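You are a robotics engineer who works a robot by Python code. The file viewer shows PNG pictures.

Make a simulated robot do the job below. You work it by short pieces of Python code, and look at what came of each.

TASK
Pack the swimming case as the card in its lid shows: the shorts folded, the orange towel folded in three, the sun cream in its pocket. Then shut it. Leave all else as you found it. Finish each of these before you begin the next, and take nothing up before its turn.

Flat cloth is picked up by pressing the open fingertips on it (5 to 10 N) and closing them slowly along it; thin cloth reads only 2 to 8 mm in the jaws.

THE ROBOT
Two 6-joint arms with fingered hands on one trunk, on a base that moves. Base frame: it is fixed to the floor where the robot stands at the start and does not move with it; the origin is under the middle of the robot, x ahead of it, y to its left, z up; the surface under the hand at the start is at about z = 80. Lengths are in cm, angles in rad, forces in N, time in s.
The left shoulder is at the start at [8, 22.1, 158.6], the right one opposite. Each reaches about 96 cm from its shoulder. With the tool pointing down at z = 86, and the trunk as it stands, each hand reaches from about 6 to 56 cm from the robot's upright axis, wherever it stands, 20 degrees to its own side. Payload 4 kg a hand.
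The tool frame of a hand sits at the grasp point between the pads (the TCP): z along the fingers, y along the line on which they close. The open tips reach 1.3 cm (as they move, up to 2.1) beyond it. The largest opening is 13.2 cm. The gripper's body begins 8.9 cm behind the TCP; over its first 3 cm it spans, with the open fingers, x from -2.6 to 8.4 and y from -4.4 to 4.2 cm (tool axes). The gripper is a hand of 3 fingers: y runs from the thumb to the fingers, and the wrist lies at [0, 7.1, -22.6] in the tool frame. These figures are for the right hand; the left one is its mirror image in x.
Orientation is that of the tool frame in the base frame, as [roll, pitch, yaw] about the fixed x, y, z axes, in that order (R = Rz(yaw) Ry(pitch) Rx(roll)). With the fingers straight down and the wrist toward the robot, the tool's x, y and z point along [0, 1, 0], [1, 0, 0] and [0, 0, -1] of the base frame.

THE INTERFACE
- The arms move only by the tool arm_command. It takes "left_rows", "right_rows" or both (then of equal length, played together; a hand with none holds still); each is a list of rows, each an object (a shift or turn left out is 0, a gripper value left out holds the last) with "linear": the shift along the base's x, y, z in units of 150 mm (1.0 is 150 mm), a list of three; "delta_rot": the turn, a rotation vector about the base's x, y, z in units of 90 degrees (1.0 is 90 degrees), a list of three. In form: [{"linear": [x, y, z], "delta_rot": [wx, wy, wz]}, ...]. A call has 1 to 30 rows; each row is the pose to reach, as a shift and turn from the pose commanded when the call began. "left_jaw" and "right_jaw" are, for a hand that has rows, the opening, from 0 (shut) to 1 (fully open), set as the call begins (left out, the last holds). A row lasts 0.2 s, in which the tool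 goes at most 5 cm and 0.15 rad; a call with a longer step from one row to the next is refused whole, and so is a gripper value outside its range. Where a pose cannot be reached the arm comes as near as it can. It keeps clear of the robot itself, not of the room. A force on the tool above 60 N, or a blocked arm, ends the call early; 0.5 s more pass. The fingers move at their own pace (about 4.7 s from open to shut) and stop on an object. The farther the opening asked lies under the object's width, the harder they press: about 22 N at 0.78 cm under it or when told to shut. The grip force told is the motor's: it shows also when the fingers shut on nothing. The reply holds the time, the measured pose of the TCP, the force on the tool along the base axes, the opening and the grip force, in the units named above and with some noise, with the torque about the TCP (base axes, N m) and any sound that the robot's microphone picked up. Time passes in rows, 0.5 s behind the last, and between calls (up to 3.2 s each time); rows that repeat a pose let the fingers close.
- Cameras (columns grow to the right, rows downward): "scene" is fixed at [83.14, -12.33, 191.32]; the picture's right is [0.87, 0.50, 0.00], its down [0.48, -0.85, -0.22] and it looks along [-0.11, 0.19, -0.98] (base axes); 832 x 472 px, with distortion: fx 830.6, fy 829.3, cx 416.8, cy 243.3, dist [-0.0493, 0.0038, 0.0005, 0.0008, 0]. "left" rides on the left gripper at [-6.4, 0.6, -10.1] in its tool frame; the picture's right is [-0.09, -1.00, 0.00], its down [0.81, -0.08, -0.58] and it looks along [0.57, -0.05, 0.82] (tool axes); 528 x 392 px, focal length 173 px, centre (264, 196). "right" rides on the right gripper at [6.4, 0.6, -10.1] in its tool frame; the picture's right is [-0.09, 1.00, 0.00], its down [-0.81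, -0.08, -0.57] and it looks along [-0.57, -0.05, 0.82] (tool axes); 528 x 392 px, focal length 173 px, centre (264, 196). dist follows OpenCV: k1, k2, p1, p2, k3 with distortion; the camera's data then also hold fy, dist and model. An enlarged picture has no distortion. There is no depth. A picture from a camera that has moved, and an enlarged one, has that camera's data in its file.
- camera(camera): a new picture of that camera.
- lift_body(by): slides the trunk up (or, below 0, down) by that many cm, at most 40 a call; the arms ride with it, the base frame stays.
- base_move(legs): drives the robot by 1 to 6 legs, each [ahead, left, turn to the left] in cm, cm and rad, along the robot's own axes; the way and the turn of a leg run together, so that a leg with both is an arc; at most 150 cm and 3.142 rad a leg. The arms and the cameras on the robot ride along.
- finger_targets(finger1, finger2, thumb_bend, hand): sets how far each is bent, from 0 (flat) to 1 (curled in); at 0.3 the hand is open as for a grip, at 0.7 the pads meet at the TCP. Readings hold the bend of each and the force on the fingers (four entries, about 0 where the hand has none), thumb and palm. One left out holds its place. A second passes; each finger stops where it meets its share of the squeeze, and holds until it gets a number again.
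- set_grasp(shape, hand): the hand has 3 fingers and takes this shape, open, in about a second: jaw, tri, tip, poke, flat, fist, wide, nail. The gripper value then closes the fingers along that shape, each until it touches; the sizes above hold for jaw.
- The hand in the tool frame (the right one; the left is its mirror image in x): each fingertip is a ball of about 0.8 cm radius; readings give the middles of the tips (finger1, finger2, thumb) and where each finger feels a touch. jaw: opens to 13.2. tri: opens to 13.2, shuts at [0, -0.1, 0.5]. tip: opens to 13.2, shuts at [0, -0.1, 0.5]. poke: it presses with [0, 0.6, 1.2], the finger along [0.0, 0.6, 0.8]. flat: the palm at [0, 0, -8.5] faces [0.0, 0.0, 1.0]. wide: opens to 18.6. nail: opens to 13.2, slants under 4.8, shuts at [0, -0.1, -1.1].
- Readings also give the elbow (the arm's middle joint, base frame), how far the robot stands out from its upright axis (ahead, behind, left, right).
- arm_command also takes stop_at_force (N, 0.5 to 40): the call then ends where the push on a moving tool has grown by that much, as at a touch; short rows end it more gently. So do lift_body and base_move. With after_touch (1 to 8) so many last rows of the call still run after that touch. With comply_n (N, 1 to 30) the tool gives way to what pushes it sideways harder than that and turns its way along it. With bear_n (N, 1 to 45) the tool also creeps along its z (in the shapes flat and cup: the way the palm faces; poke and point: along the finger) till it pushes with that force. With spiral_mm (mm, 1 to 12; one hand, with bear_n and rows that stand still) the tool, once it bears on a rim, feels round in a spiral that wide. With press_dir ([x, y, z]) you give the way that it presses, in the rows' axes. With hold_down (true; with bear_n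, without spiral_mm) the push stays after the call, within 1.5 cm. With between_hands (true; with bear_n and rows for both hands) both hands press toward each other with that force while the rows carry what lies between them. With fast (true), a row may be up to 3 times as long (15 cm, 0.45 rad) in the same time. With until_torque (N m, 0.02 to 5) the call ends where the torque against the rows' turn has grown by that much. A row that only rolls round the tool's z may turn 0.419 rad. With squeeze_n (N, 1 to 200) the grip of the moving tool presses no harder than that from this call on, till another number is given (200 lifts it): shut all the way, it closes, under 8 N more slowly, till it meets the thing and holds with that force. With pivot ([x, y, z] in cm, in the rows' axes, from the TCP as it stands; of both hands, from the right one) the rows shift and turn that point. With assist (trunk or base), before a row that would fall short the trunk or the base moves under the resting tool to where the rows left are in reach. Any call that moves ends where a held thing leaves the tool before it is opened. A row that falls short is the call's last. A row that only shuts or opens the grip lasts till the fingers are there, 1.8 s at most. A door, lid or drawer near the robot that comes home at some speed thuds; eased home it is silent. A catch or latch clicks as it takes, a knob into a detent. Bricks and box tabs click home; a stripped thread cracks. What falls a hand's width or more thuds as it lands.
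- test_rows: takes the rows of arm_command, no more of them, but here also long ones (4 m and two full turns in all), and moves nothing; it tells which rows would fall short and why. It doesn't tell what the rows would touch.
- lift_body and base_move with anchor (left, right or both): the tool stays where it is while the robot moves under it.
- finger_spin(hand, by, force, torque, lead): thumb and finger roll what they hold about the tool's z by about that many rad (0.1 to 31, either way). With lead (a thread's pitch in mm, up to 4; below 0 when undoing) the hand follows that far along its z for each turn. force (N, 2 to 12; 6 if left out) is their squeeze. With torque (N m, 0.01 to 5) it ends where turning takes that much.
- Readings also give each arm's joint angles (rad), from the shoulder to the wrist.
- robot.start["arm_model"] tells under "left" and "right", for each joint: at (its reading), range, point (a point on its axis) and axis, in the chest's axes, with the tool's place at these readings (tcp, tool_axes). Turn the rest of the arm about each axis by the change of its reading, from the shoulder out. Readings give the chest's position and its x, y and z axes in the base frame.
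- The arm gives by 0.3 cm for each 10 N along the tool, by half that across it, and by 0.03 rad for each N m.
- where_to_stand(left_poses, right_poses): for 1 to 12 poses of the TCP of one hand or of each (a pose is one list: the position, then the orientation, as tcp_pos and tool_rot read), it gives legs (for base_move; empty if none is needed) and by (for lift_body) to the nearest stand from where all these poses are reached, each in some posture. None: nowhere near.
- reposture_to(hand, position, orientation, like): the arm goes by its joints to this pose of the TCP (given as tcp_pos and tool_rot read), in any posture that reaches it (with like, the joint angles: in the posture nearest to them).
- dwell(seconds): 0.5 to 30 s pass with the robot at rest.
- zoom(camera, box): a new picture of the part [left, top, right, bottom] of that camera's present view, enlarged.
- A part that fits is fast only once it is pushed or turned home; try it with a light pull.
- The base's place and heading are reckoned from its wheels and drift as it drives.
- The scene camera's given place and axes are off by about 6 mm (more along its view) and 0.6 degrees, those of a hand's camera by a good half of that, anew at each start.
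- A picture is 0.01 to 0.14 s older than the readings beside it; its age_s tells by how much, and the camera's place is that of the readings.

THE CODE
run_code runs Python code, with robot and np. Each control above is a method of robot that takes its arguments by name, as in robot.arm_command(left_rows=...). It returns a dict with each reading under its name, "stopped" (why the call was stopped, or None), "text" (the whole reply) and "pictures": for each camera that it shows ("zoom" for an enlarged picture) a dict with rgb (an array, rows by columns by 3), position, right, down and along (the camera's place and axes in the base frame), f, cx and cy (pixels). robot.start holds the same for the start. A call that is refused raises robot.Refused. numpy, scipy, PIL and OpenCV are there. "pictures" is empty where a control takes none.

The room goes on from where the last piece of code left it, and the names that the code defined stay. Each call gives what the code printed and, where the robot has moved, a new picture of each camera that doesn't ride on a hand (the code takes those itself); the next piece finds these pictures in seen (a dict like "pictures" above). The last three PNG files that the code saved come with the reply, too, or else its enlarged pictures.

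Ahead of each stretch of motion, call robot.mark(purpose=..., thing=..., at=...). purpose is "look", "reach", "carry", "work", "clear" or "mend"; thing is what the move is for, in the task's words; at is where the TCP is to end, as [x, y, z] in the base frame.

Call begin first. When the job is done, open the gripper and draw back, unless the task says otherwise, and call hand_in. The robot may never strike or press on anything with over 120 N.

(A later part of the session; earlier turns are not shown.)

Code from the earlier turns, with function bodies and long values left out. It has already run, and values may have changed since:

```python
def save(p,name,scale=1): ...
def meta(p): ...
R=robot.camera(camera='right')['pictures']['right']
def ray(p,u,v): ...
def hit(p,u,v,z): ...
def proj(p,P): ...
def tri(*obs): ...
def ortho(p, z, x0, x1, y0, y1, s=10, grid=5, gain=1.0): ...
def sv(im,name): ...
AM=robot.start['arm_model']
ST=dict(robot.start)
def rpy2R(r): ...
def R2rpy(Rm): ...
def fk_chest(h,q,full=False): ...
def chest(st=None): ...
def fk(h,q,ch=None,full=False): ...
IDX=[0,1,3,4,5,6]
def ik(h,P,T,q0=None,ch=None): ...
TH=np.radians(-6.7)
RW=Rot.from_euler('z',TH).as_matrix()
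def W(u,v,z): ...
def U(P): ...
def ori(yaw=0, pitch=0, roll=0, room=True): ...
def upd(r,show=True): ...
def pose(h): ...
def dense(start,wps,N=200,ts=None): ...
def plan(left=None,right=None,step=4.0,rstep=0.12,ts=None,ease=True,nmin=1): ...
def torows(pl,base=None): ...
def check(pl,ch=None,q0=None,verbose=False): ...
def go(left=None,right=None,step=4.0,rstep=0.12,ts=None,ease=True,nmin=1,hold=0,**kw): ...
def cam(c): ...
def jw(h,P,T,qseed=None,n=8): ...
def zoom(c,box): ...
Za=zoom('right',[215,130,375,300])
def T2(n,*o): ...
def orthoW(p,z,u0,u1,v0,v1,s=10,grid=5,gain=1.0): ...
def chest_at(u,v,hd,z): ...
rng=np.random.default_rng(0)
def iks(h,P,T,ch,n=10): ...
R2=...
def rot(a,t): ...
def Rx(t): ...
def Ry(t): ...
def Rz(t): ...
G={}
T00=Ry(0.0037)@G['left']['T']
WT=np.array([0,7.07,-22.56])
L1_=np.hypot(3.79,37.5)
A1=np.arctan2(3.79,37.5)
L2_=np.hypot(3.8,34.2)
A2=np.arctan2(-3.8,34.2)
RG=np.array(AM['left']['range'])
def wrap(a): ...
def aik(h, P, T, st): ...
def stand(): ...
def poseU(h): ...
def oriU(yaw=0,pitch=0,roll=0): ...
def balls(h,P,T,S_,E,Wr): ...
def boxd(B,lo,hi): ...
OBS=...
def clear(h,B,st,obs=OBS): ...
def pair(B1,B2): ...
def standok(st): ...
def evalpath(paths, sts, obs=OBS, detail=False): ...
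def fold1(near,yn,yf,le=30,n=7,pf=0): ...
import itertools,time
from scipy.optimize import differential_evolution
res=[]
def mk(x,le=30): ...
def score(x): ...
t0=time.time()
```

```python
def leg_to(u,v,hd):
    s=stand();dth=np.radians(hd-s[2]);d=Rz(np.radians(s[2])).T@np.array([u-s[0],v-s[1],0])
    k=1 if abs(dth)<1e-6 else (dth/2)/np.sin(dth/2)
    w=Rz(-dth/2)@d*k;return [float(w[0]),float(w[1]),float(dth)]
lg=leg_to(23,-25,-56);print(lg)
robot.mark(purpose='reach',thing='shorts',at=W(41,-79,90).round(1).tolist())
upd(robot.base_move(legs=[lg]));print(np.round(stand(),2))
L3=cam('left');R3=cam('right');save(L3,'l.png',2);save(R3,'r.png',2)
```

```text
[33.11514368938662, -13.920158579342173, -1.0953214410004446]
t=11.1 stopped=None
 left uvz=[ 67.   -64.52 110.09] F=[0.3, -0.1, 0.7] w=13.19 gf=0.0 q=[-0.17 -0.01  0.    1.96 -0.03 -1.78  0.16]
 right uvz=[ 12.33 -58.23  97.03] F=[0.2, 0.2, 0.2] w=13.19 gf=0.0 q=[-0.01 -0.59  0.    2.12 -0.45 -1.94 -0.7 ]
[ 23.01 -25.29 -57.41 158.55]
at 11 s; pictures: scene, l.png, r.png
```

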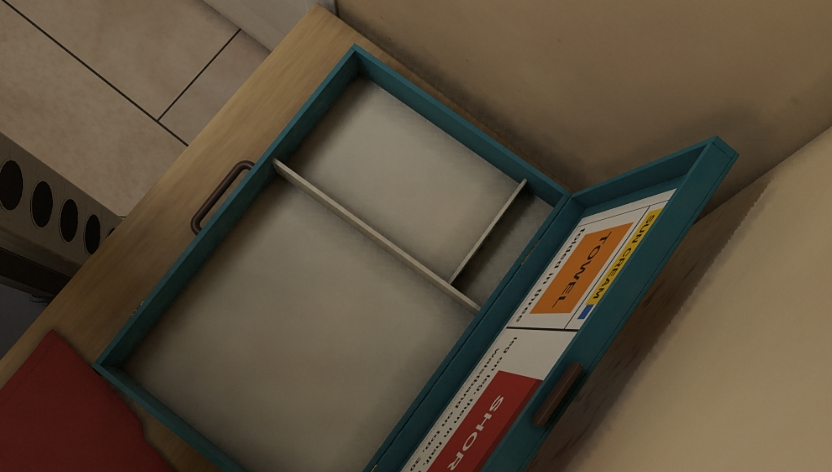

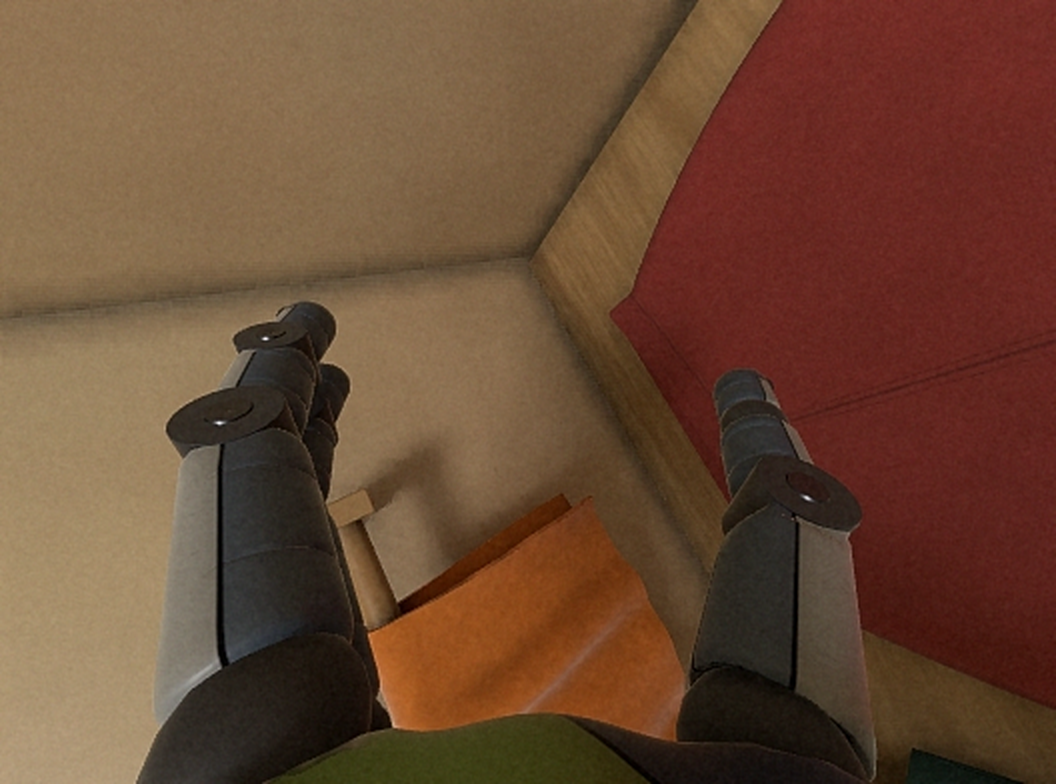

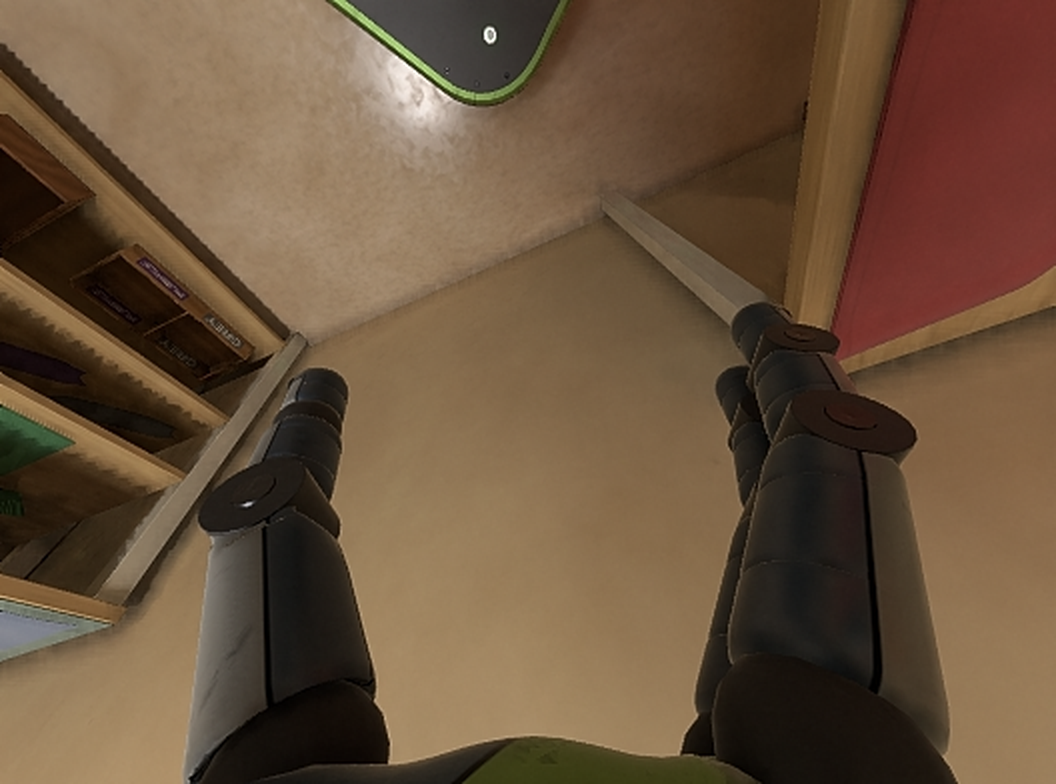

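```python
sv(orthoW(L3,80.6,55,100,-95,-45,s=18),'a.png');sv(orthoW(R3,80.6,25,70,-95,-45,s=18),'b.png')
T2('waist R',(R,329,292.5),(Za,132.5,314),(R2,296,304),(L3,305,156.5));T2('waist R',(R2,296,304),(L3,305,156.5))
T2('corner',(R,340,312.5),(Za,158,333.5),(R2,283,315),(L3,265,129))
T2('towel LR',(Za,210,278),(L3,295,248));T2('towel top R',(Za,349,333),(L3,185,317));T2('post R',(Za,344,376),(L3,187,256))
T2('hem R',(R,183,304.5),(R3,421,182))
```

```text
waist R [ 85.6 -73.   81.1] [0.52, 0.29, 0.9, 1.12]
waist R [ 84.9 -72.8  81.5] [0.98, 0.98]
corner [ 93.6 -89.1  80.1] [0.88, 0.25, 0.82, 1.49]
towel LR [ 85.9 -56.6  97.1] [0.12, 0.12]
towel top R [ 86.4 -57.7 117.4] [0.22, 0.22]
post R [ 84.3 -64.2 116.3] [1.92, 1.92]
hem R [ 37.4 -83.5  81.3] [0.57, 0.57]
at 11 s; pictures: a.png, b.png
```

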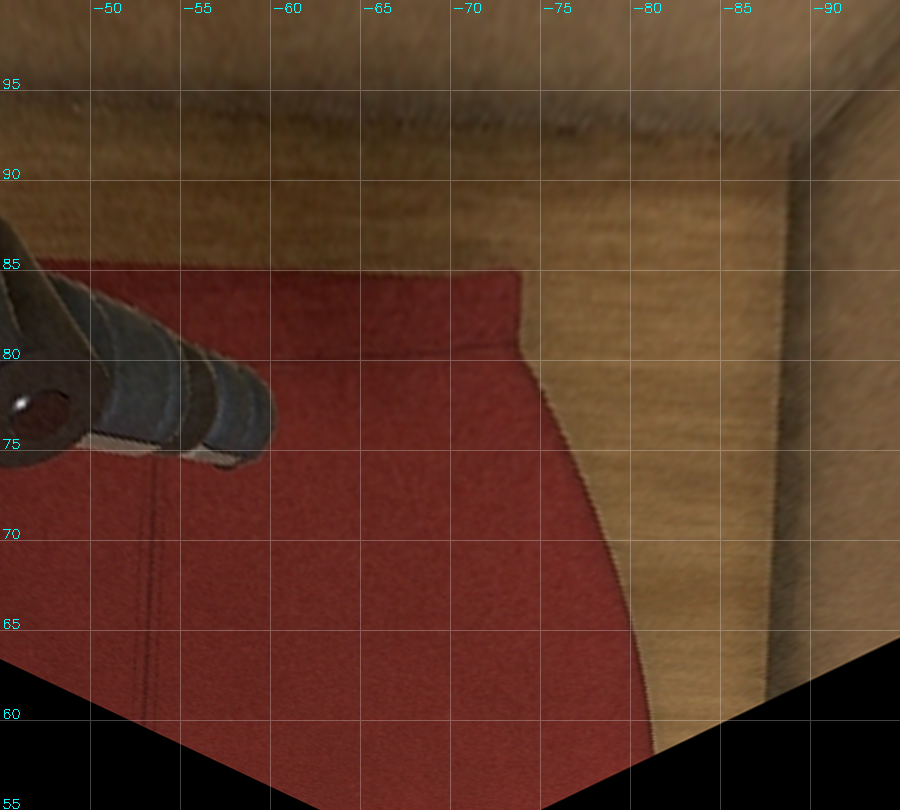

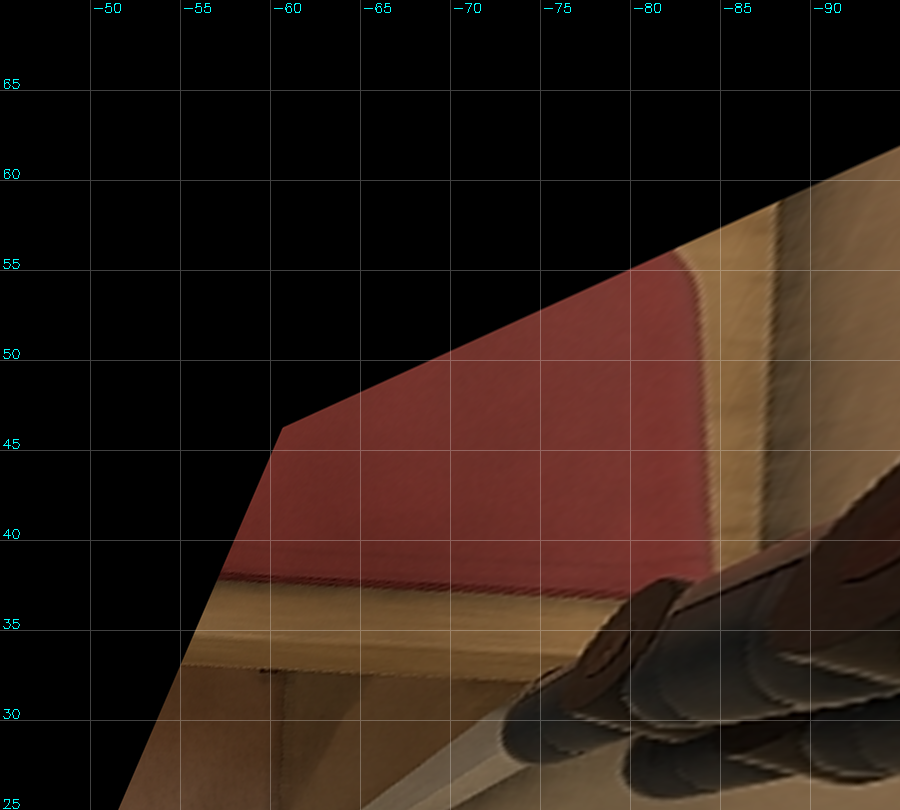

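```python
def WP(P,T): return (RW@np.asarray(P,float),RW@T)
def jwU(h,P,T,n=8):
    q0=np.array(ST[h+'_joint angles']);s=[a for a in aik(h,np.array(P,float),T,stand()) if a[0] is not None]
    s.sort(key=lambda a:np.abs(a[0]-q0).sum()+(100 if a[1]<0 else 0));print(h,'goal q',s[0][0].round(2),'margin',round(s[0][1],2))
    return jw(h,*WP(P,T),s[0][0],n)
def audit(pl,st=None,obs=OBS):
    st=st or stand();pp={h:[(U(P[i]),RW.T@Rr[i].as_matrix()) for i in range(len(P))] for h,(P,Rr) in pl.items()}
    n=len(next(iter(pp.values())))
    for h in('left','right'):
        if h not in pp: pp[h]=[poseU(h)]*n
    jm,cl,br=evalpath(pp,[st]*n,obs,detail=True);print('rows',n,'joint margin',round(jm,2),{k:float(round(v,1)) for k,v in cl.items() if v<6})
def test(pl):
    t=robot.test_rows(**torows(pl))['text'];ok='fall short' not in t
    print('in reach' if ok else t);return ok
TS=np.linspace(0,1,9)
lw=jwU('left',(80,-70,101),oriU(158));rw=jwU('right',(40.3,-79,101),oriU(80))
print([U(w[0]).round(0).tolist() for w in lw]);print([U(w[0]).round(0).tolist() for w in rw])
pl=plan(left=lw,right=rw,ts=TS,rstep=.14);audit(pl);test(pl)
```

```text
left goal q [-0.04  0.47  0.    1.12 -0.47 -1.05 -2.36] margin 0.64
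right goal q [-0.3   0.14  0.    1.59 -0.6  -1.37 -2.09] margin 0.64
[[68.0, -68.0, 109.0], [68.0, -71.0, 108.0], [69.0, -73.0, 107.0], [70.0, -73.0, 105.0], [71.0, -73.0, 104.0], [73.0, -73.0, 102.0], [76.0, -71.0, 101.0], [80.0, -70.0, 101.0]]
[[16.0, -61.0, 96.0], [19.0, -64.0, 96.0], [23.0, -67.0, 96.0], [27.0, -69.0, 96.0], [30.0, -72.0, 97.0], [33.0, -74.0, 98.0], [37.0, -77.0, 99.0], [40.0, -79.0, 101.0]]
rows 20 joint margin 0.08 {'ltowel': 1.6, 'lbody': 5.9, 'rwallR': 3.7, 'rbody': 2.8}
in reach
at 11 s; pictures: scene
```

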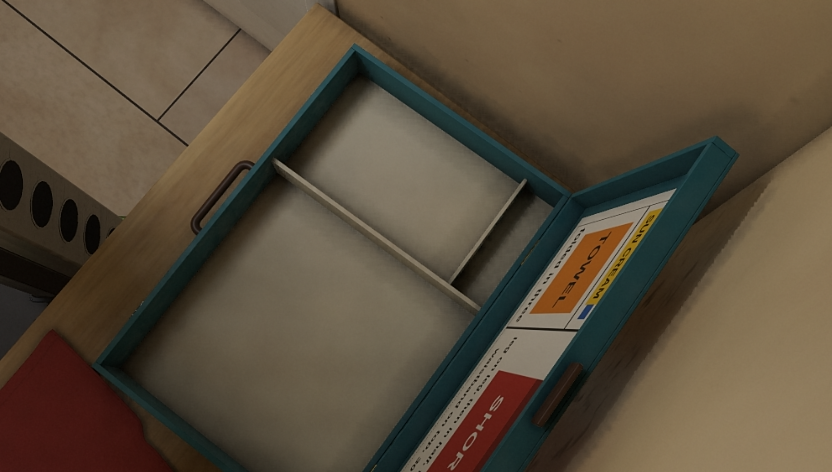

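```python
robot.mark(purpose='reach',thing='shorts',at=W(40.3,-79,87).round(1).tolist())
go(left=lw,right=rw,ts=TS,rstep=.14,left_jaw=.48,right_jaw=.46)
upd(robot.lift_body(by=-14));print(np.round(stand(),2),ST['left_fingertips'],ST['right_fingertips'])
L4=cam('left');R4=cam('right');save(L4,'l.png',2);save(R4,'r.png',2)
```

```text
t=15.8 stopped=None
 left uvz=[ 80.04 -69.92 101.04] F=[0.6, -0.4, 0.0] w=6.30 gf=0.1 q=[-0.04  0.47  0.    1.13 -0.47 -1.06 -2.37]
 right uvz=[ 40.32 -78.87 101.01] F=[0.2, 0.1, -0.3] w=6.05 gf=0.0 q=[-0.3   0.13  0.    1.6  -0.6  -1.37 -2.09]
 left joints allow a turn about the tool's z of: [0.349, -1.222]
 right joints allow a turn about the tool's z of: [1.047, -0.698]
t=18.0 stopped=None
 left uvz=[ 80.06 -69.97  87.06] F=[1.2, -0.2, -0.2] w=6.30 gf=0.1 q=[-0.04  0.47  0.    1.13 -0.46 -1.06 -2.37]
 right uvz=[ 40.35 -78.94  87.08] F=[0.2, 0.4, 0.4] w=6.05 gf=0.1 q=[-0.3   0.13  0.    1.61 -0.6  -1.37 -2.09]
[ 23.01 -25.3  -57.41 144.52] [[-1.21, 3.87, 0.5], [1.19, 3.97, 0.52], [0.06, -4.09, 0.34]] [[1.17, 3.81, 0.49], [-1.12, 3.84, 0.4], [-0.04, -4.0, 0.39]]
at 18 s; pictures: scene, l.png, r.png
```

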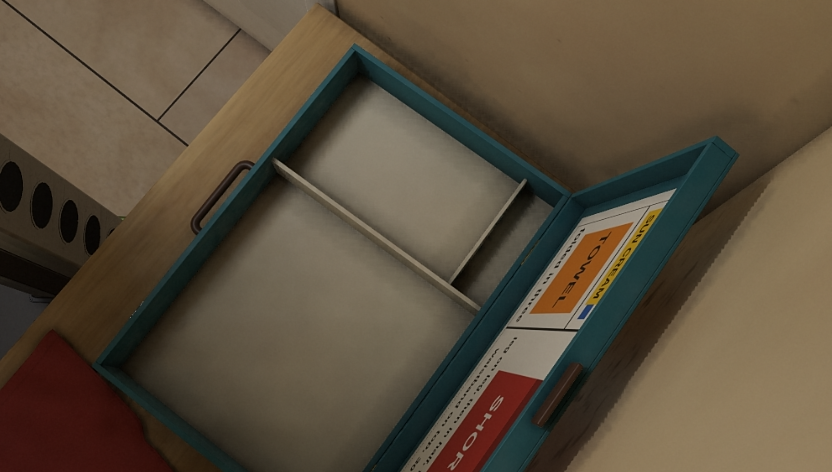

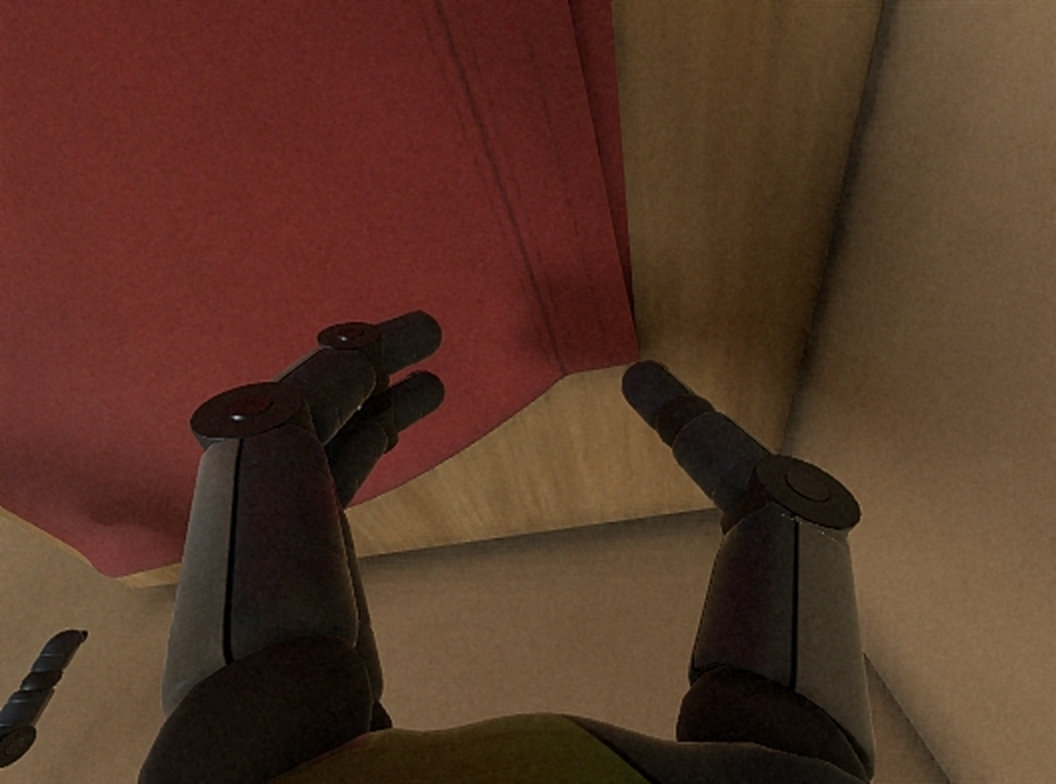

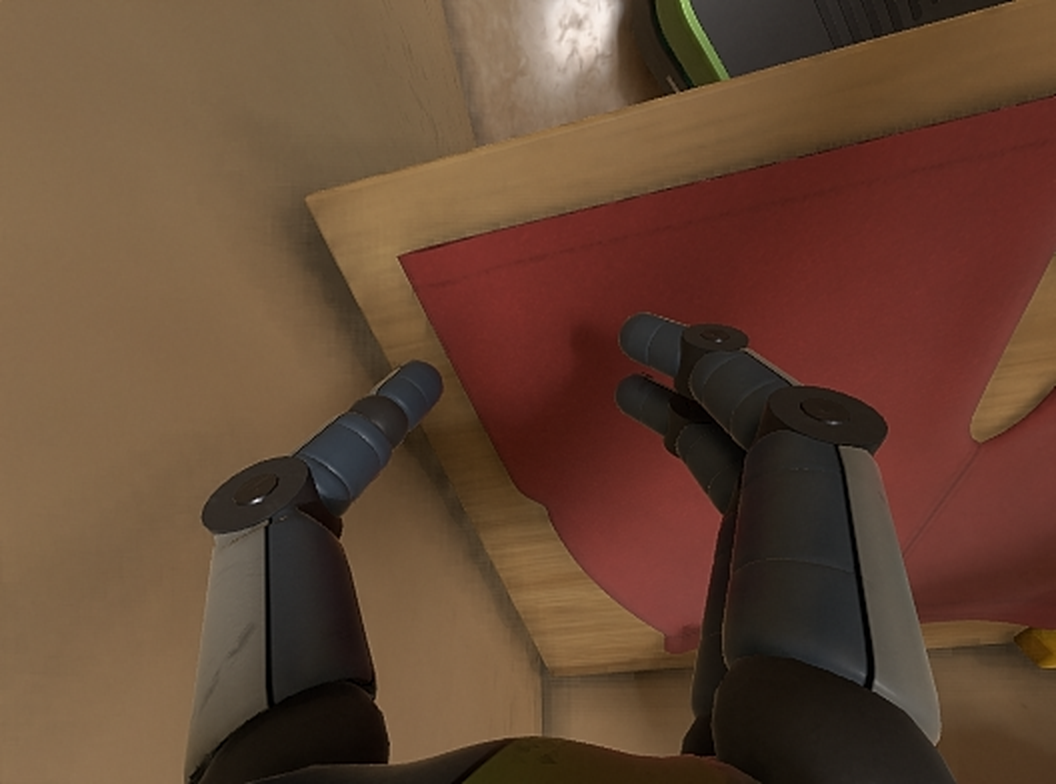

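```python
def totool(h,p):
    P,T=pose(h);q=dict(p);q['position']=T.T@(np.array(p['position'])-P)
    for k in('right','down','along'): q[k]=T.T@np.array(p[k])
    return q
Rt=totool('right',R4)
def hx(p,u,v,x): o,d=ray(p,u,v);return (o+d*(x-o[0])/d[0]).round(2)
print('thumb PIP',hx(Rt,128,244,1.1),'edge',hx(Rt,101,256,1.1),'DIP',hx(Rt,188,208,.5),'finger PIP',hx(Rt,412,205,2.3),hx(Rt,443,215,2.3))
print('tips proj R',proj(Rt,np.array(ST['right_fingertips'])).round(1)*2,' L',proj(totool('left',L4),np.array(ST['left_fingertips'])).round(1)*2)
for z in(80,81): print(z,'hem',U(hit(R4,199,128.5,z)).round(1),'tabcorner',U(hit(R4,152.5,99,z)).round(1),'waist',U(hit(L4,319,181,z)).round(1))
T2('hem',(R4,199,128.5),(R3,421,182));T2('waist',(L4,319,181),(L3,305,156.5));T2('crotch',(R4,489,221),(R,233,248),(R2,279.5,264.5))
sv(orthoW(R4,80.4,28,70,-95,-45,s=18),'b.png');sv(orthoW(L4,80.4,55,100,-95,-45,s=18),'a.png')
```

```text
thumb PIP [ 1.1  -5.57 -5.37] edge [ 1.1  -6.33 -5.91] DIP [ 0.5  -4.29 -2.39] finger PIP [ 2.3   5.32 -5.52] [ 2.3   5.87 -6.09]
tips proj R [[637.  328.4]
 [633.  386.6]
 [416.4 378.6]]  L [[415.2 330. ]
 [418.6 388.4]
 [639.6 382.8]]
80 hem [ 36.7 -84.3  80. ] tabcorner [ 33.4 -87.   80. ] waist [ 85.1 -75.   80. ]
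81 hem [ 36.5 -83.9  81. ] tabcorner [ 33.4 -86.4  81. ] waist [ 84.9 -74.4  81. ]
hem [ 36.5 -82.9  82.7] [0.35, 0.35]
waist [ 84.7 -73.8  81.2] [0.41, 0.41]
crotch [ 57.3 -52.4  80.6] [0.16, 0.2, 0.2]
at 18 s; pictures: b.png, a.png
```

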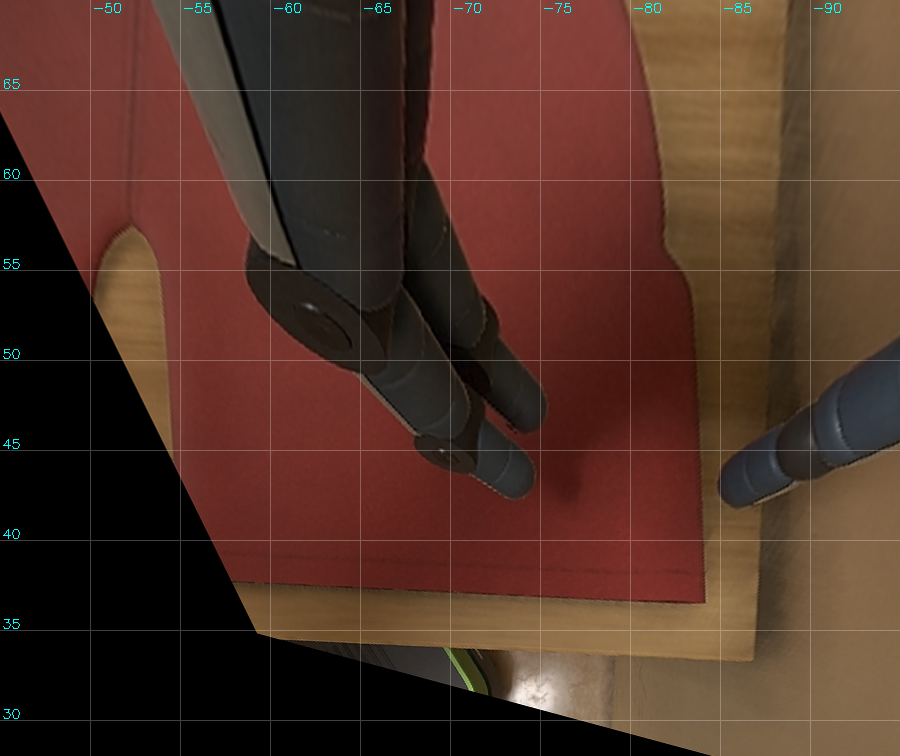

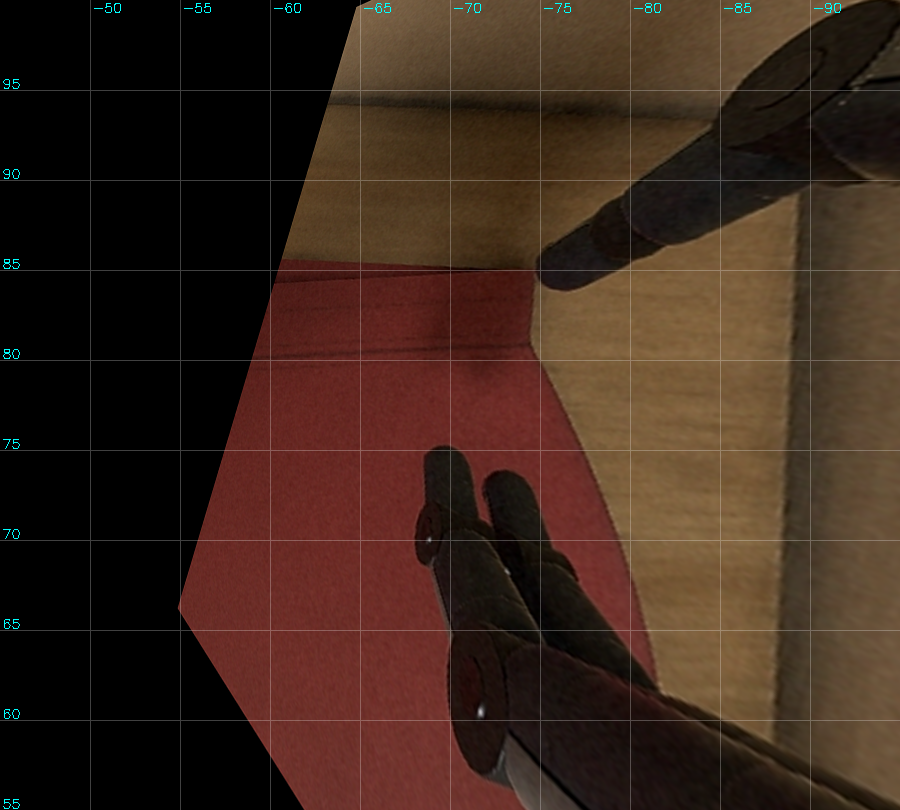

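```python
def goU(left=None,right=None,**kw):
    f=lambda w:[(RW@np.array(p,float),None if T is None else RW@T) for p,T in w] if w else None
    return go(left=f(left),right=f(right),**kw)
def planU(left=None,right=None,**kw):
    f=lambda w:[(RW@np.array(p,float),None if T is None else RW@T) for p,T in w] if w else None
    return plan(left=f(left),right=f(right),**kw)
def rel(d,n,hold=0,rv=(0,0,0)):
    d=RW@np.array(d,float);rv=RW@np.radians(rv)
    rows=[{'linear':(d*(i+1)/n/15).tolist(),'delta_rot':(rv*(i+1)/n/(np.pi/2)).tolist()} for i in range(n)]
    return rows+[rows[-1]]*hold
def fing():
    for h in('left','right'): print(' ',h,ST[h+'_finger forces'],ST[h+'_bend'],ST[h+'_fingertips'])
robot.mark(purpose='reach',thing='shorts',at=W(39.5,-79.8,81.6).round(1).tolist())
goU(left=[((80.4,-71.2,82.4),oriU(156))],right=[((39.5,-79.7,82.4),oriU(80))],step=1.5)
upd(robot.arm_command(left_rows=rel((0,0,0),5),right_rows=rel((0,0,0),5),bear_n=7));fing()
L5=cam('left');R5=cam('right');save(L5,'l.png',2);save(R5,'r.png',2)
```

```text
t=19.5 stopped=None
 left uvz=[ 80.38 -71.15  82.34] F=[0.8, 0.1, 0.4] w=6.30 gf=0.0 q=[-0.04  0.53  0.    0.88 -0.52 -0.88 -2.29]
 right uvz=[ 39.5  -79.65  82.36] F=[0.0, -0.1, 0.1] w=6.05 gf=0.0 q=[-0.27  0.13  0.    1.47 -0.61 -1.24 -2.04]
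 left joints allow a turn about the tool's z of: [0.349, -0.698]
 right joints allow a turn about the tool's z of: [1.396, -0.698]
t=21.2 stopped=None
 left uvz=[ 80.4  -71.18  81.56] F=[0.2, 1.2, 10.6] w=6.30 gf=0.0 q=[-0.04  0.56  0.    0.82 -0.53 -0.84 -2.27]
 right uvz=[ 39.45 -79.66  81.58] F=[-1.0, -0.2, 9.3] w=6.07 gf=0.0 q=[-0.27  0.14  0.    1.43 -0.62 -1.23 -2.02]
 left_mean force: [0.71, 0.4, 4.28]
 right_mean force: [-0.43, 0.0, 3.83]
 left joints allow a turn about the tool's z of: [0.349, -0.524]
 right joints allow a turn about the tool's z of: [1.571, -0.698]
  left [0.0, 0.0, 0.0, 0.0, 0.0, 0.1] [0.51, 0.51, 0.51] [[-1.22, 4.05, 0.48], [1.16, 3.96, 0.44], [-0.01, -4.04, 0.31]]
  right [0.1, 0.0, 0.1, 0.1, 0.1, 0.1] [0.52, 0.52, 0.52] [[1.17, 3.81, 0.49], [-1.12, 3.84, 0.4], [-0.04, -4.0, 0.39]]
at 21 s; pictures: scene, l.png, r.png
```

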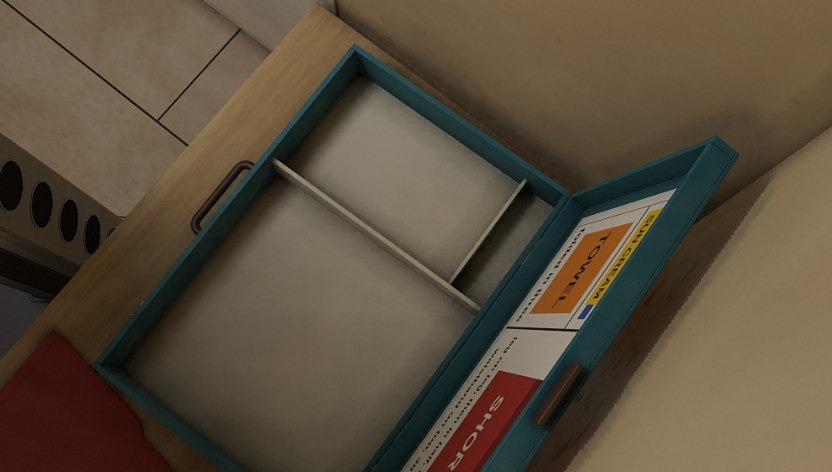

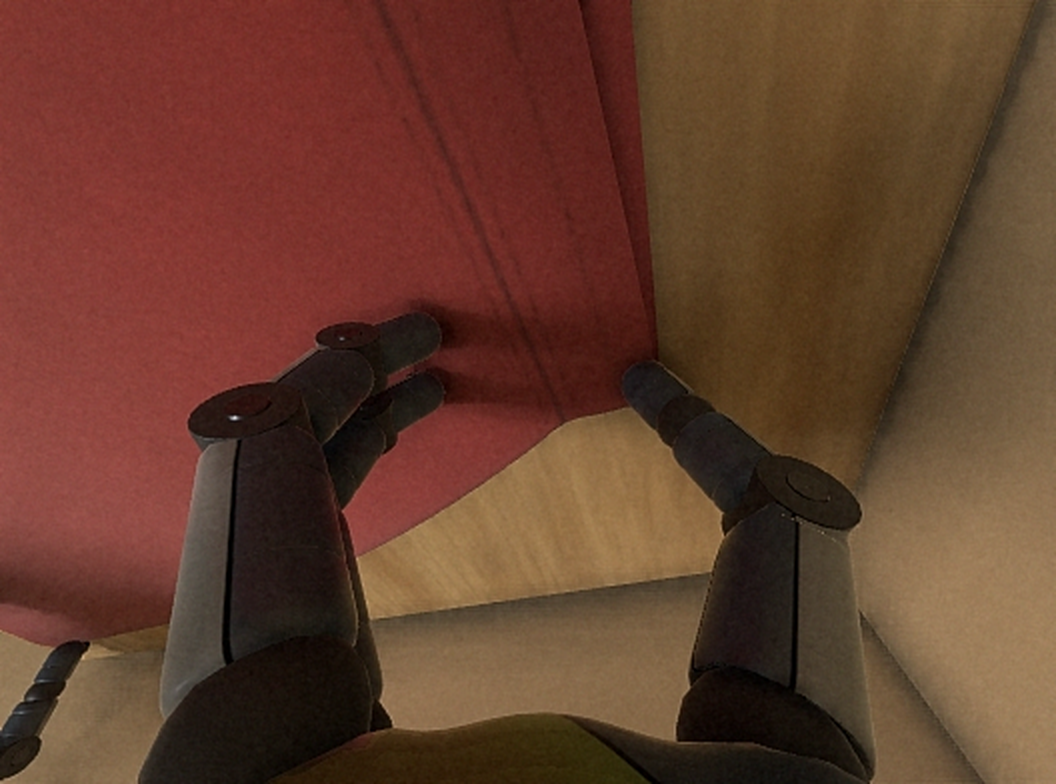

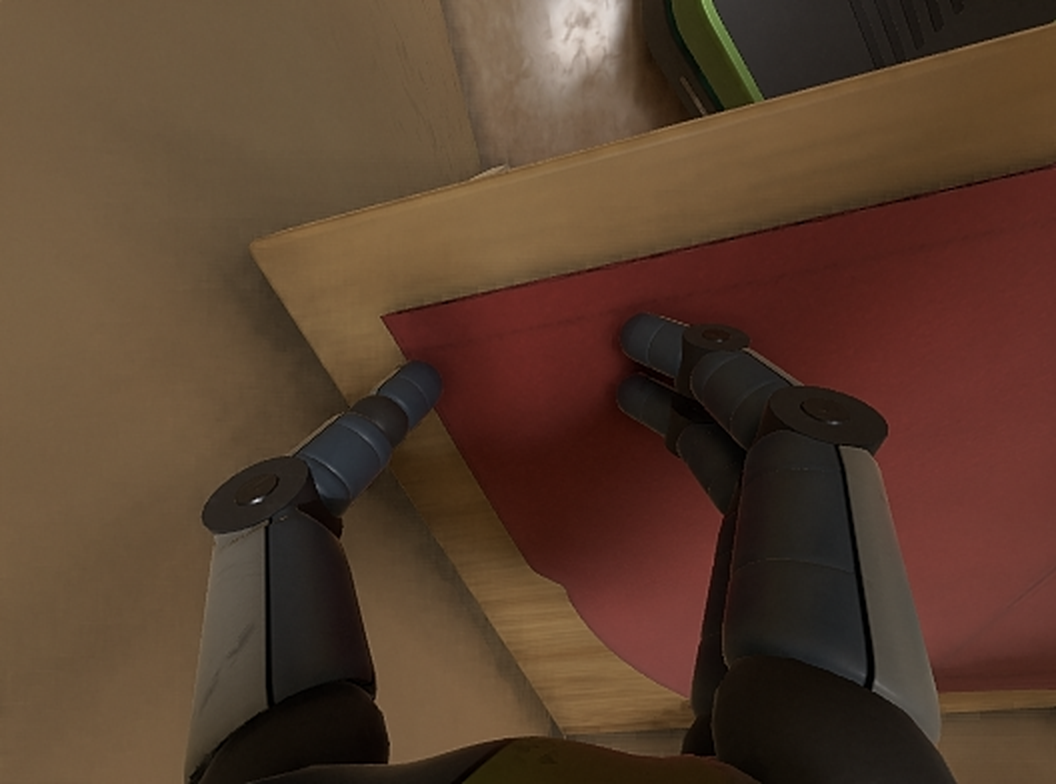

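```python
robot.mark(purpose='work',thing='shorts',at=W(39.9,-77.5,81.6).round(1).tolist())
yl=poseU('left')[1][:,1]*[1,1,0];yr=poseU('right')[1][:,1]*[1,1,0]
upd(robot.arm_command(left_rows=rel(yl*2.4,11,3),right_rows=rel(yr*2.0,11,3),left_jaw=0,right_jaw=0,bear_n=7));fing()
L6=cam('left');R6=cam('right');save(L6,'l.png',2);save(R6,'r.png',2)
```

```text
t=24.7 stopped=None
 left uvz=[ 78.2  -70.25  81.66] F=[-1.1, 1.0, 9.3] w=0.71 gf=0.4 q=[-0.07  0.47  0.    0.96 -0.52 -0.91 -2.27]
 right uvz=[ 39.86 -77.77  81.66] F=[1.5, 0.1, 6.1] w=0.00 gf=22.1 q=[-0.31  0.11  0.    1.47 -0.63 -1.26 -1.98]
 left_mean force: [0.31, 0.19, 8.13]
 right_mean force: [1.43, 0.88, 7.69]
 left joints allow a turn about the tool's z of: [0.349, -0.873]
 right joints allow a turn about the tool's z of: [1.396, -0.698]
  left [0.1, 0.1, 0.0, 0.1, 0.1, 0.0] [0.67, 0.65, 0.69] [[-1.25, 1.23, 0.58], [1.28, 1.57, 0.46], [-0.08, -1.2, 0.45]]
  right [0.0, 0.1, 0.0, 0.1, 0.0, 0.0] [0.67, 0.66, 0.7] [[1.2, 1.36, 0.58], [-1.18, 1.36, 0.49], [-0.01, -0.19, 0.37]]
at 25 s; pictures: scene, l.png, r.png
```

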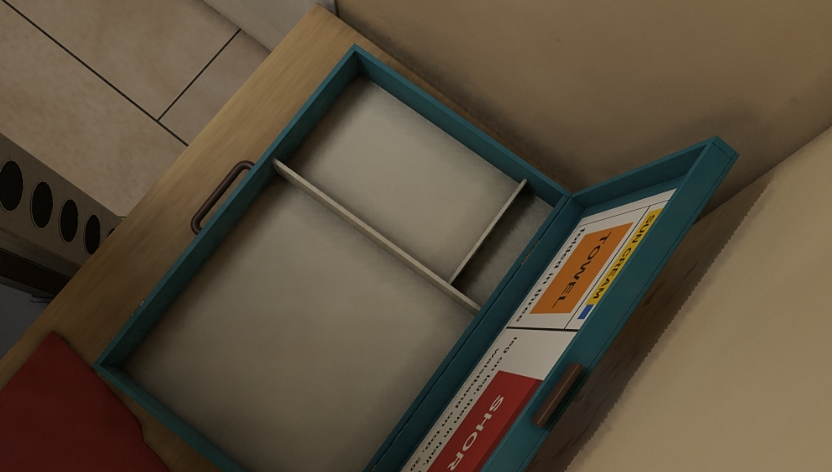

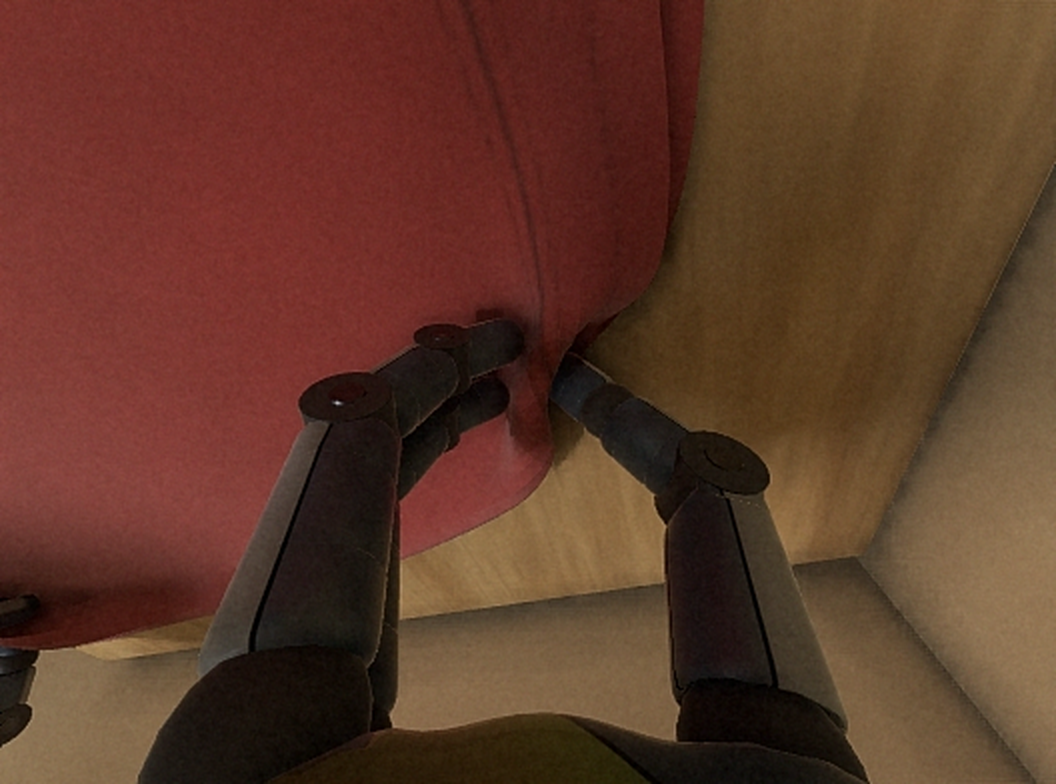

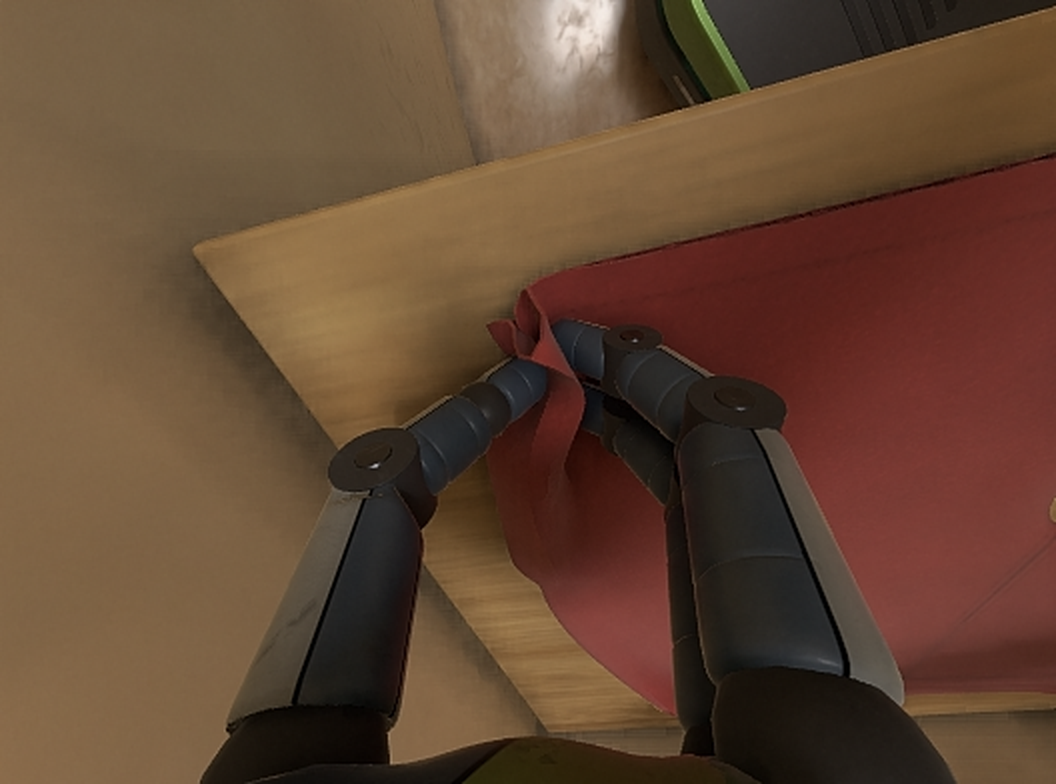

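```python
st=stand();print(np.round(st,1))
R_up=[((39.9,-76.3,86),oriU(80,0,-2)),((40.1,-71.5,95),oriU(82,0,-5)),((40.4,-64,102.8),oriU(85,0,-8))]
L_up=[((78.2,-69.5,85),oriU(156,2,-2)),((78.2,-67,90),oriU(156,5,-5)),((78.2,-63,94.5),oriU(156,8,-8))]
pl=planU(left=L_up,right=R_up,step=2.5,ts=[0,.2,.6,1]);audit(pl);test(pl)
for ride in(18,22):
  for le in(20,30,40):
    st2=(st[0],st[1]+ride,st[2],st[3])
    pp={'right':[(np.array([40.4,-64+ride,102.8]),oriU(85,0,-8)),(np.array([41.7,-26.4,83]),oriU(92,0,-le)),(np.array([41.7,-20,83]),oriU(92,0,-le))],
        'left':[(np.array([78.2,-63+ride,94.5]),oriU(156,8,-8)),(np.array([79.4,-36.5,83]),oriU(156,8,-le)),(np.array([79.4,-32,83]),oriU(156,8,-le))]}
    jm,cl,br=evalpath(pp,[st2]*3,detail=True);print(ride,le,round(jm,2),{k:float(round(v,1)) for k,v in cl.items() if v<6},br['right'][1:])
```

```text
[ 23.  -25.3 -57.4 144.5]
rows 12 joint margin 0.17 {'ltowel': 3.9, 'rwallR': 5.3, 'rbody': 5.6}
in reach
18 20 0.01 {'rcase': 3.2, 'rbody': 4.8, 'ltowel': 4.1, 'llid': 1.4, 'lcase': 1.5, 'pair': -3.2} [[-1.41, -0.06, 0.0, 1.59, -1.0, -1.88, -1.35], [-1.56, 0.02, 0.0, 1.5, -0.96, -2.0, -1.26]]
18 30 -0.06 {'rcase': 3.2, 'rbody': 3.8, 'ltowel': 4.1, 'llid': 0.9, 'lcase': -0.6, 'lbody': 5.9, 'pair': -2.2} [[-1.48, -0.01, 0.0, 1.45, -1.14, -1.95, -1.3], [-1.62, 0.09, 0.0, 1.34, -1.08, -2.07, -1.22]]
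18 40 -0.12 {'rcase': 3.2, 'rbody': 2.7, 'ltowel': 4.1, 'llid': 0.7, 'lcase': -2.1, 'ltable': 4.7, 'lbody': 5.5, 'pair': 0.0} [[-1.54, 0.06, 0.0, 1.28, -1.25, -2.02, -1.24], [-1.67, 0.16, 0.0, 1.15, -1.18, -2.13, -1.17]]
22 20 0.08 {'rcase': 3.2, 'rbody': 5.8, 'ltowel': 4.1, 'llid': 1.4, 'lcase': 1.5, 'pair': -0.8} [[-1.3, -0.09, 0.0, 1.63, -1.02, -1.79, -1.41], [-1.47, -0.03, 0.0, 1.56, -0.99, -1.93, -1.32]]
22 30 0.01 {'rcase': 3.2, 'rbody': 4.8, 'ltowel': 4.1, 'llid': 0.9, 'lcase': -0.6, 'pair': -0.7} [[-1.38, -0.05, 0.0, 1.5, -1.16, -1.86, -1.35], [-1.54, 0.03, 0.0, 1.42, -1.12, -2.0, -1.27]]
22 40 -0.06 {'rcase': 3.2, 'rbody': 3.7, 'ltowel': 4.1, 'llid': 0.7, 'lcase': -2.1, 'ltable': 4.7, 'pair': 1.1} [[-1.45, 0.0, 0.0, 1.34, -1.29, -1.93, -1.28], [-1.59, 0.09, 0.0, 1.24, -1.23, -2.06, -1.22]]
at 25 s; pictures: scene
```

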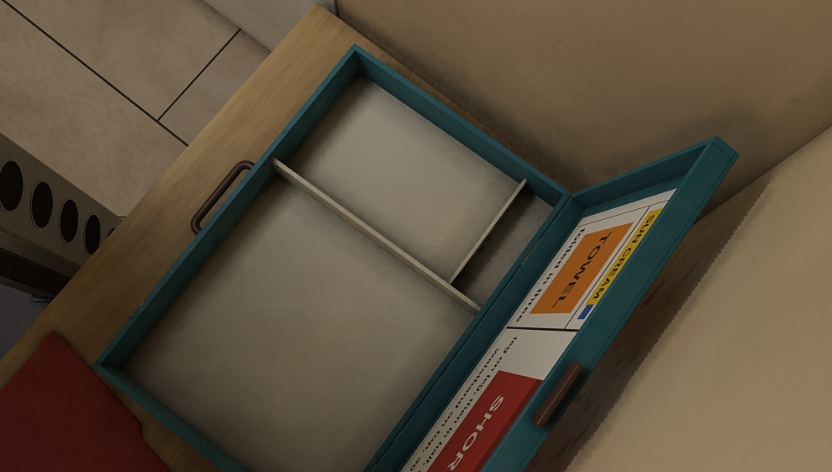

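```python
def mk2(x):
    u,v,hd,z,yr,yl,ler,lel,pr=x
    pp={'right':[(np.array([40.8,-51,103.]),oriU(85,0,-8)),(np.array([41.2,-38,97.]),oriU((85+yr)/2,pr/2,-(8+ler)/2)),(np.array([41.7,-26.4,83]),oriU(yr,pr,-ler)),(np.array([41.7,-20,83]),oriU(yr,pr,-ler))],
        'left':[(np.array([78.6,-52,96.5]),oriU(156,8,-8)),(np.array([79,-44,92.]),oriU((156+yl)/2,8,-(8+lel)/2)),(np.array([79.4,-36.5,83]),oriU(yl,8,-lel)),(np.array([79.4,-33,83]),oriU(yl,8,-lel))]}
    return pp,[(u,v,hd,z)]*4
def sc2(x):
    pp,sts=mk2(x);jm,cl,_=evalpath(pp,sts,detail=True)
    hard=min(jm*25,cl['pair'],cl['rbody'],cl['lbody'],standok(sts[0])+3)
    soft=min(v for k,v in cl.items() if k not in('pair','rbody','lbody'))
    return -(min(hard,6)+min(soft,1.5)*1.5)+.02*abs(x[2]+57)+.03*abs(x[3]-144.5)
for zr in[(144.4,144.6),(135,158)]:
    s=differential_evolution(sc2,[(5,30),(-15,4),(-80,-30),zr,(85,110),(140,165),(20,35),(15,30),(-8,8)],maxiter=40,popsize=7,seed=1,polish=False)
    pp,sts=mk2(s.x);jm,cl,br=evalpath(pp,sts,detail=True)
    print(round(-s.fun,1),s.x.round(0).tolist(),round(jm,2),{k:float(round(v,1)) for k,v in cl.items() if v<7},standok(sts[0]).round(1));print(br)
```

```text
8.1 [23.0, 2.0, -49.0, 144.0, 108.0, 147.0, 28.0, 22.0, 8.0] 0.28 {'rcase': 3.3, 'rbody': 6.0, 'ltowel': 3.4, 'llid': 1.7, 'lcase': 2.3, 'lbody': 6.1, 'pair': 6.3} 3.1
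{'right': [[-0.22, 0.1, 0.0, 2.1, -0.69, -1.64, -2.36], [-0.65, -0.23, 0.0, 2.18, -0.93, -1.5, -2.03], [-1.18, -0.28, 0.0, 1.73, -1.2, -1.53, -1.48], [-1.39, -0.21, 0.0, 1.67, -1.18, -1.73, -1.41]], 'left': [[-0.31, 0.71, 0.0, 0.94, -0.62, -0.99, -2.2], [-0.21, 0.39, 0.0, 1.31, -0.49, -0.86, -2.34], [-0.09, 0.17, 0.0, 1.32, -0.38, -0.49, -2.42], [-0.04, 0.09, 0.0, 1.42, -0.28, -0.49, -2.53]]}
8.1 [24.0, 2.0, -52.0, 146.0, 106.0, 140.0, 25.0, 17.0, 4.0] 0.29 {'rcase': 3.1, 'rbody': 6.0, 'ltowel': 3.3, 'llid': 2.3, 'lcase': 3.6, 'lbody': 6.0, 'pair': 6.2} 3.1
{'right': [[-0.25, 0.08, 0.0, 2.07, -0.67, -1.6, -2.35], [-0.67, -0.22, 0.0, 2.14, -0.91, -1.5, -2.04], [-1.17, -0.26, 0.0, 1.7, -1.13, -1.52, -1.51], [-1.38, -0.2, 0.0, 1.65, -1.1, -1.71, -1.42]], 'left': [[-0.28, 0.64, 0.0, 1.02, -0.63, -1.01, -2.18], [-0.18, 0.35, 0.0, 1.34, -0.48, -0.86, -2.4], [-0.06, 0.15, 0.0, 1.33, -0.31, -0.51, -2.61], [-0.01, 0.07, 0.0, 1.43, -0.22, -0.51, -2.72]]}
at 25 s; pictures: none, as the robot has not moved
```

```python
R_up=[((39.9,-76.3,86),oriU(80,0,-1)),((40.1,-71,95.5),oriU(82,0,-4)),((40.4,-62,102.3),oriU(84,0,-6)),((40.8,-53,103.5),oriU(86,0,-8))]
L_up=[((78.2,-69.5,84.5),oriU(156,2,-1)),((78.2,-66,91),oriU(156,5,-4)),((78.3,-60,95.5),oriU(156,7,-6)),((78.6,-53.5,96.7),oriU(156,8,-8))]
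ts=[0,.14,.44,.75,1]
pl=planU(left=L_up,right=R_up,step=2.4,ts=ts);audit(pl)
if test(pl):
    robot.mark(purpose='work',thing='shorts',at=W(40.8,-53,103.5).round(1).tolist())
    goU(left=L_up,right=R_up,step=2.4,ts=ts);fing()
    L7=cam('left');R7=cam('right');save(L7,'l.png',2);save(R7,'r.png',2)
```

```text
rows 17 joint margin -0.05 {'ltowel': 3.7, 'rwallR': 5.3, 'rbody': 3.6}
right hand would fall short: row 16, 17 (row 16: joint 5 at its end (1 is at the shoulder); short by 0.7 cm and 0.0 rad; the last pose is in reach with the trunk moved by 5.0 cm; with assist the robot looks for a place from which the rows are in reach)
left fingertips at the last pose, as now bent (base frame): [[71.6, -60.8, 95.4], [69.9, -62.6, 95.6], [72.9, -62.9, 96.1]]
right fingertips at the last pose, as now bent (base frame): [[33.4, -55.8, 102.4], [35.7, -56.3, 102.6], [34.3, -57.6, 102.9]]
at 25 s; pictures: scene
```

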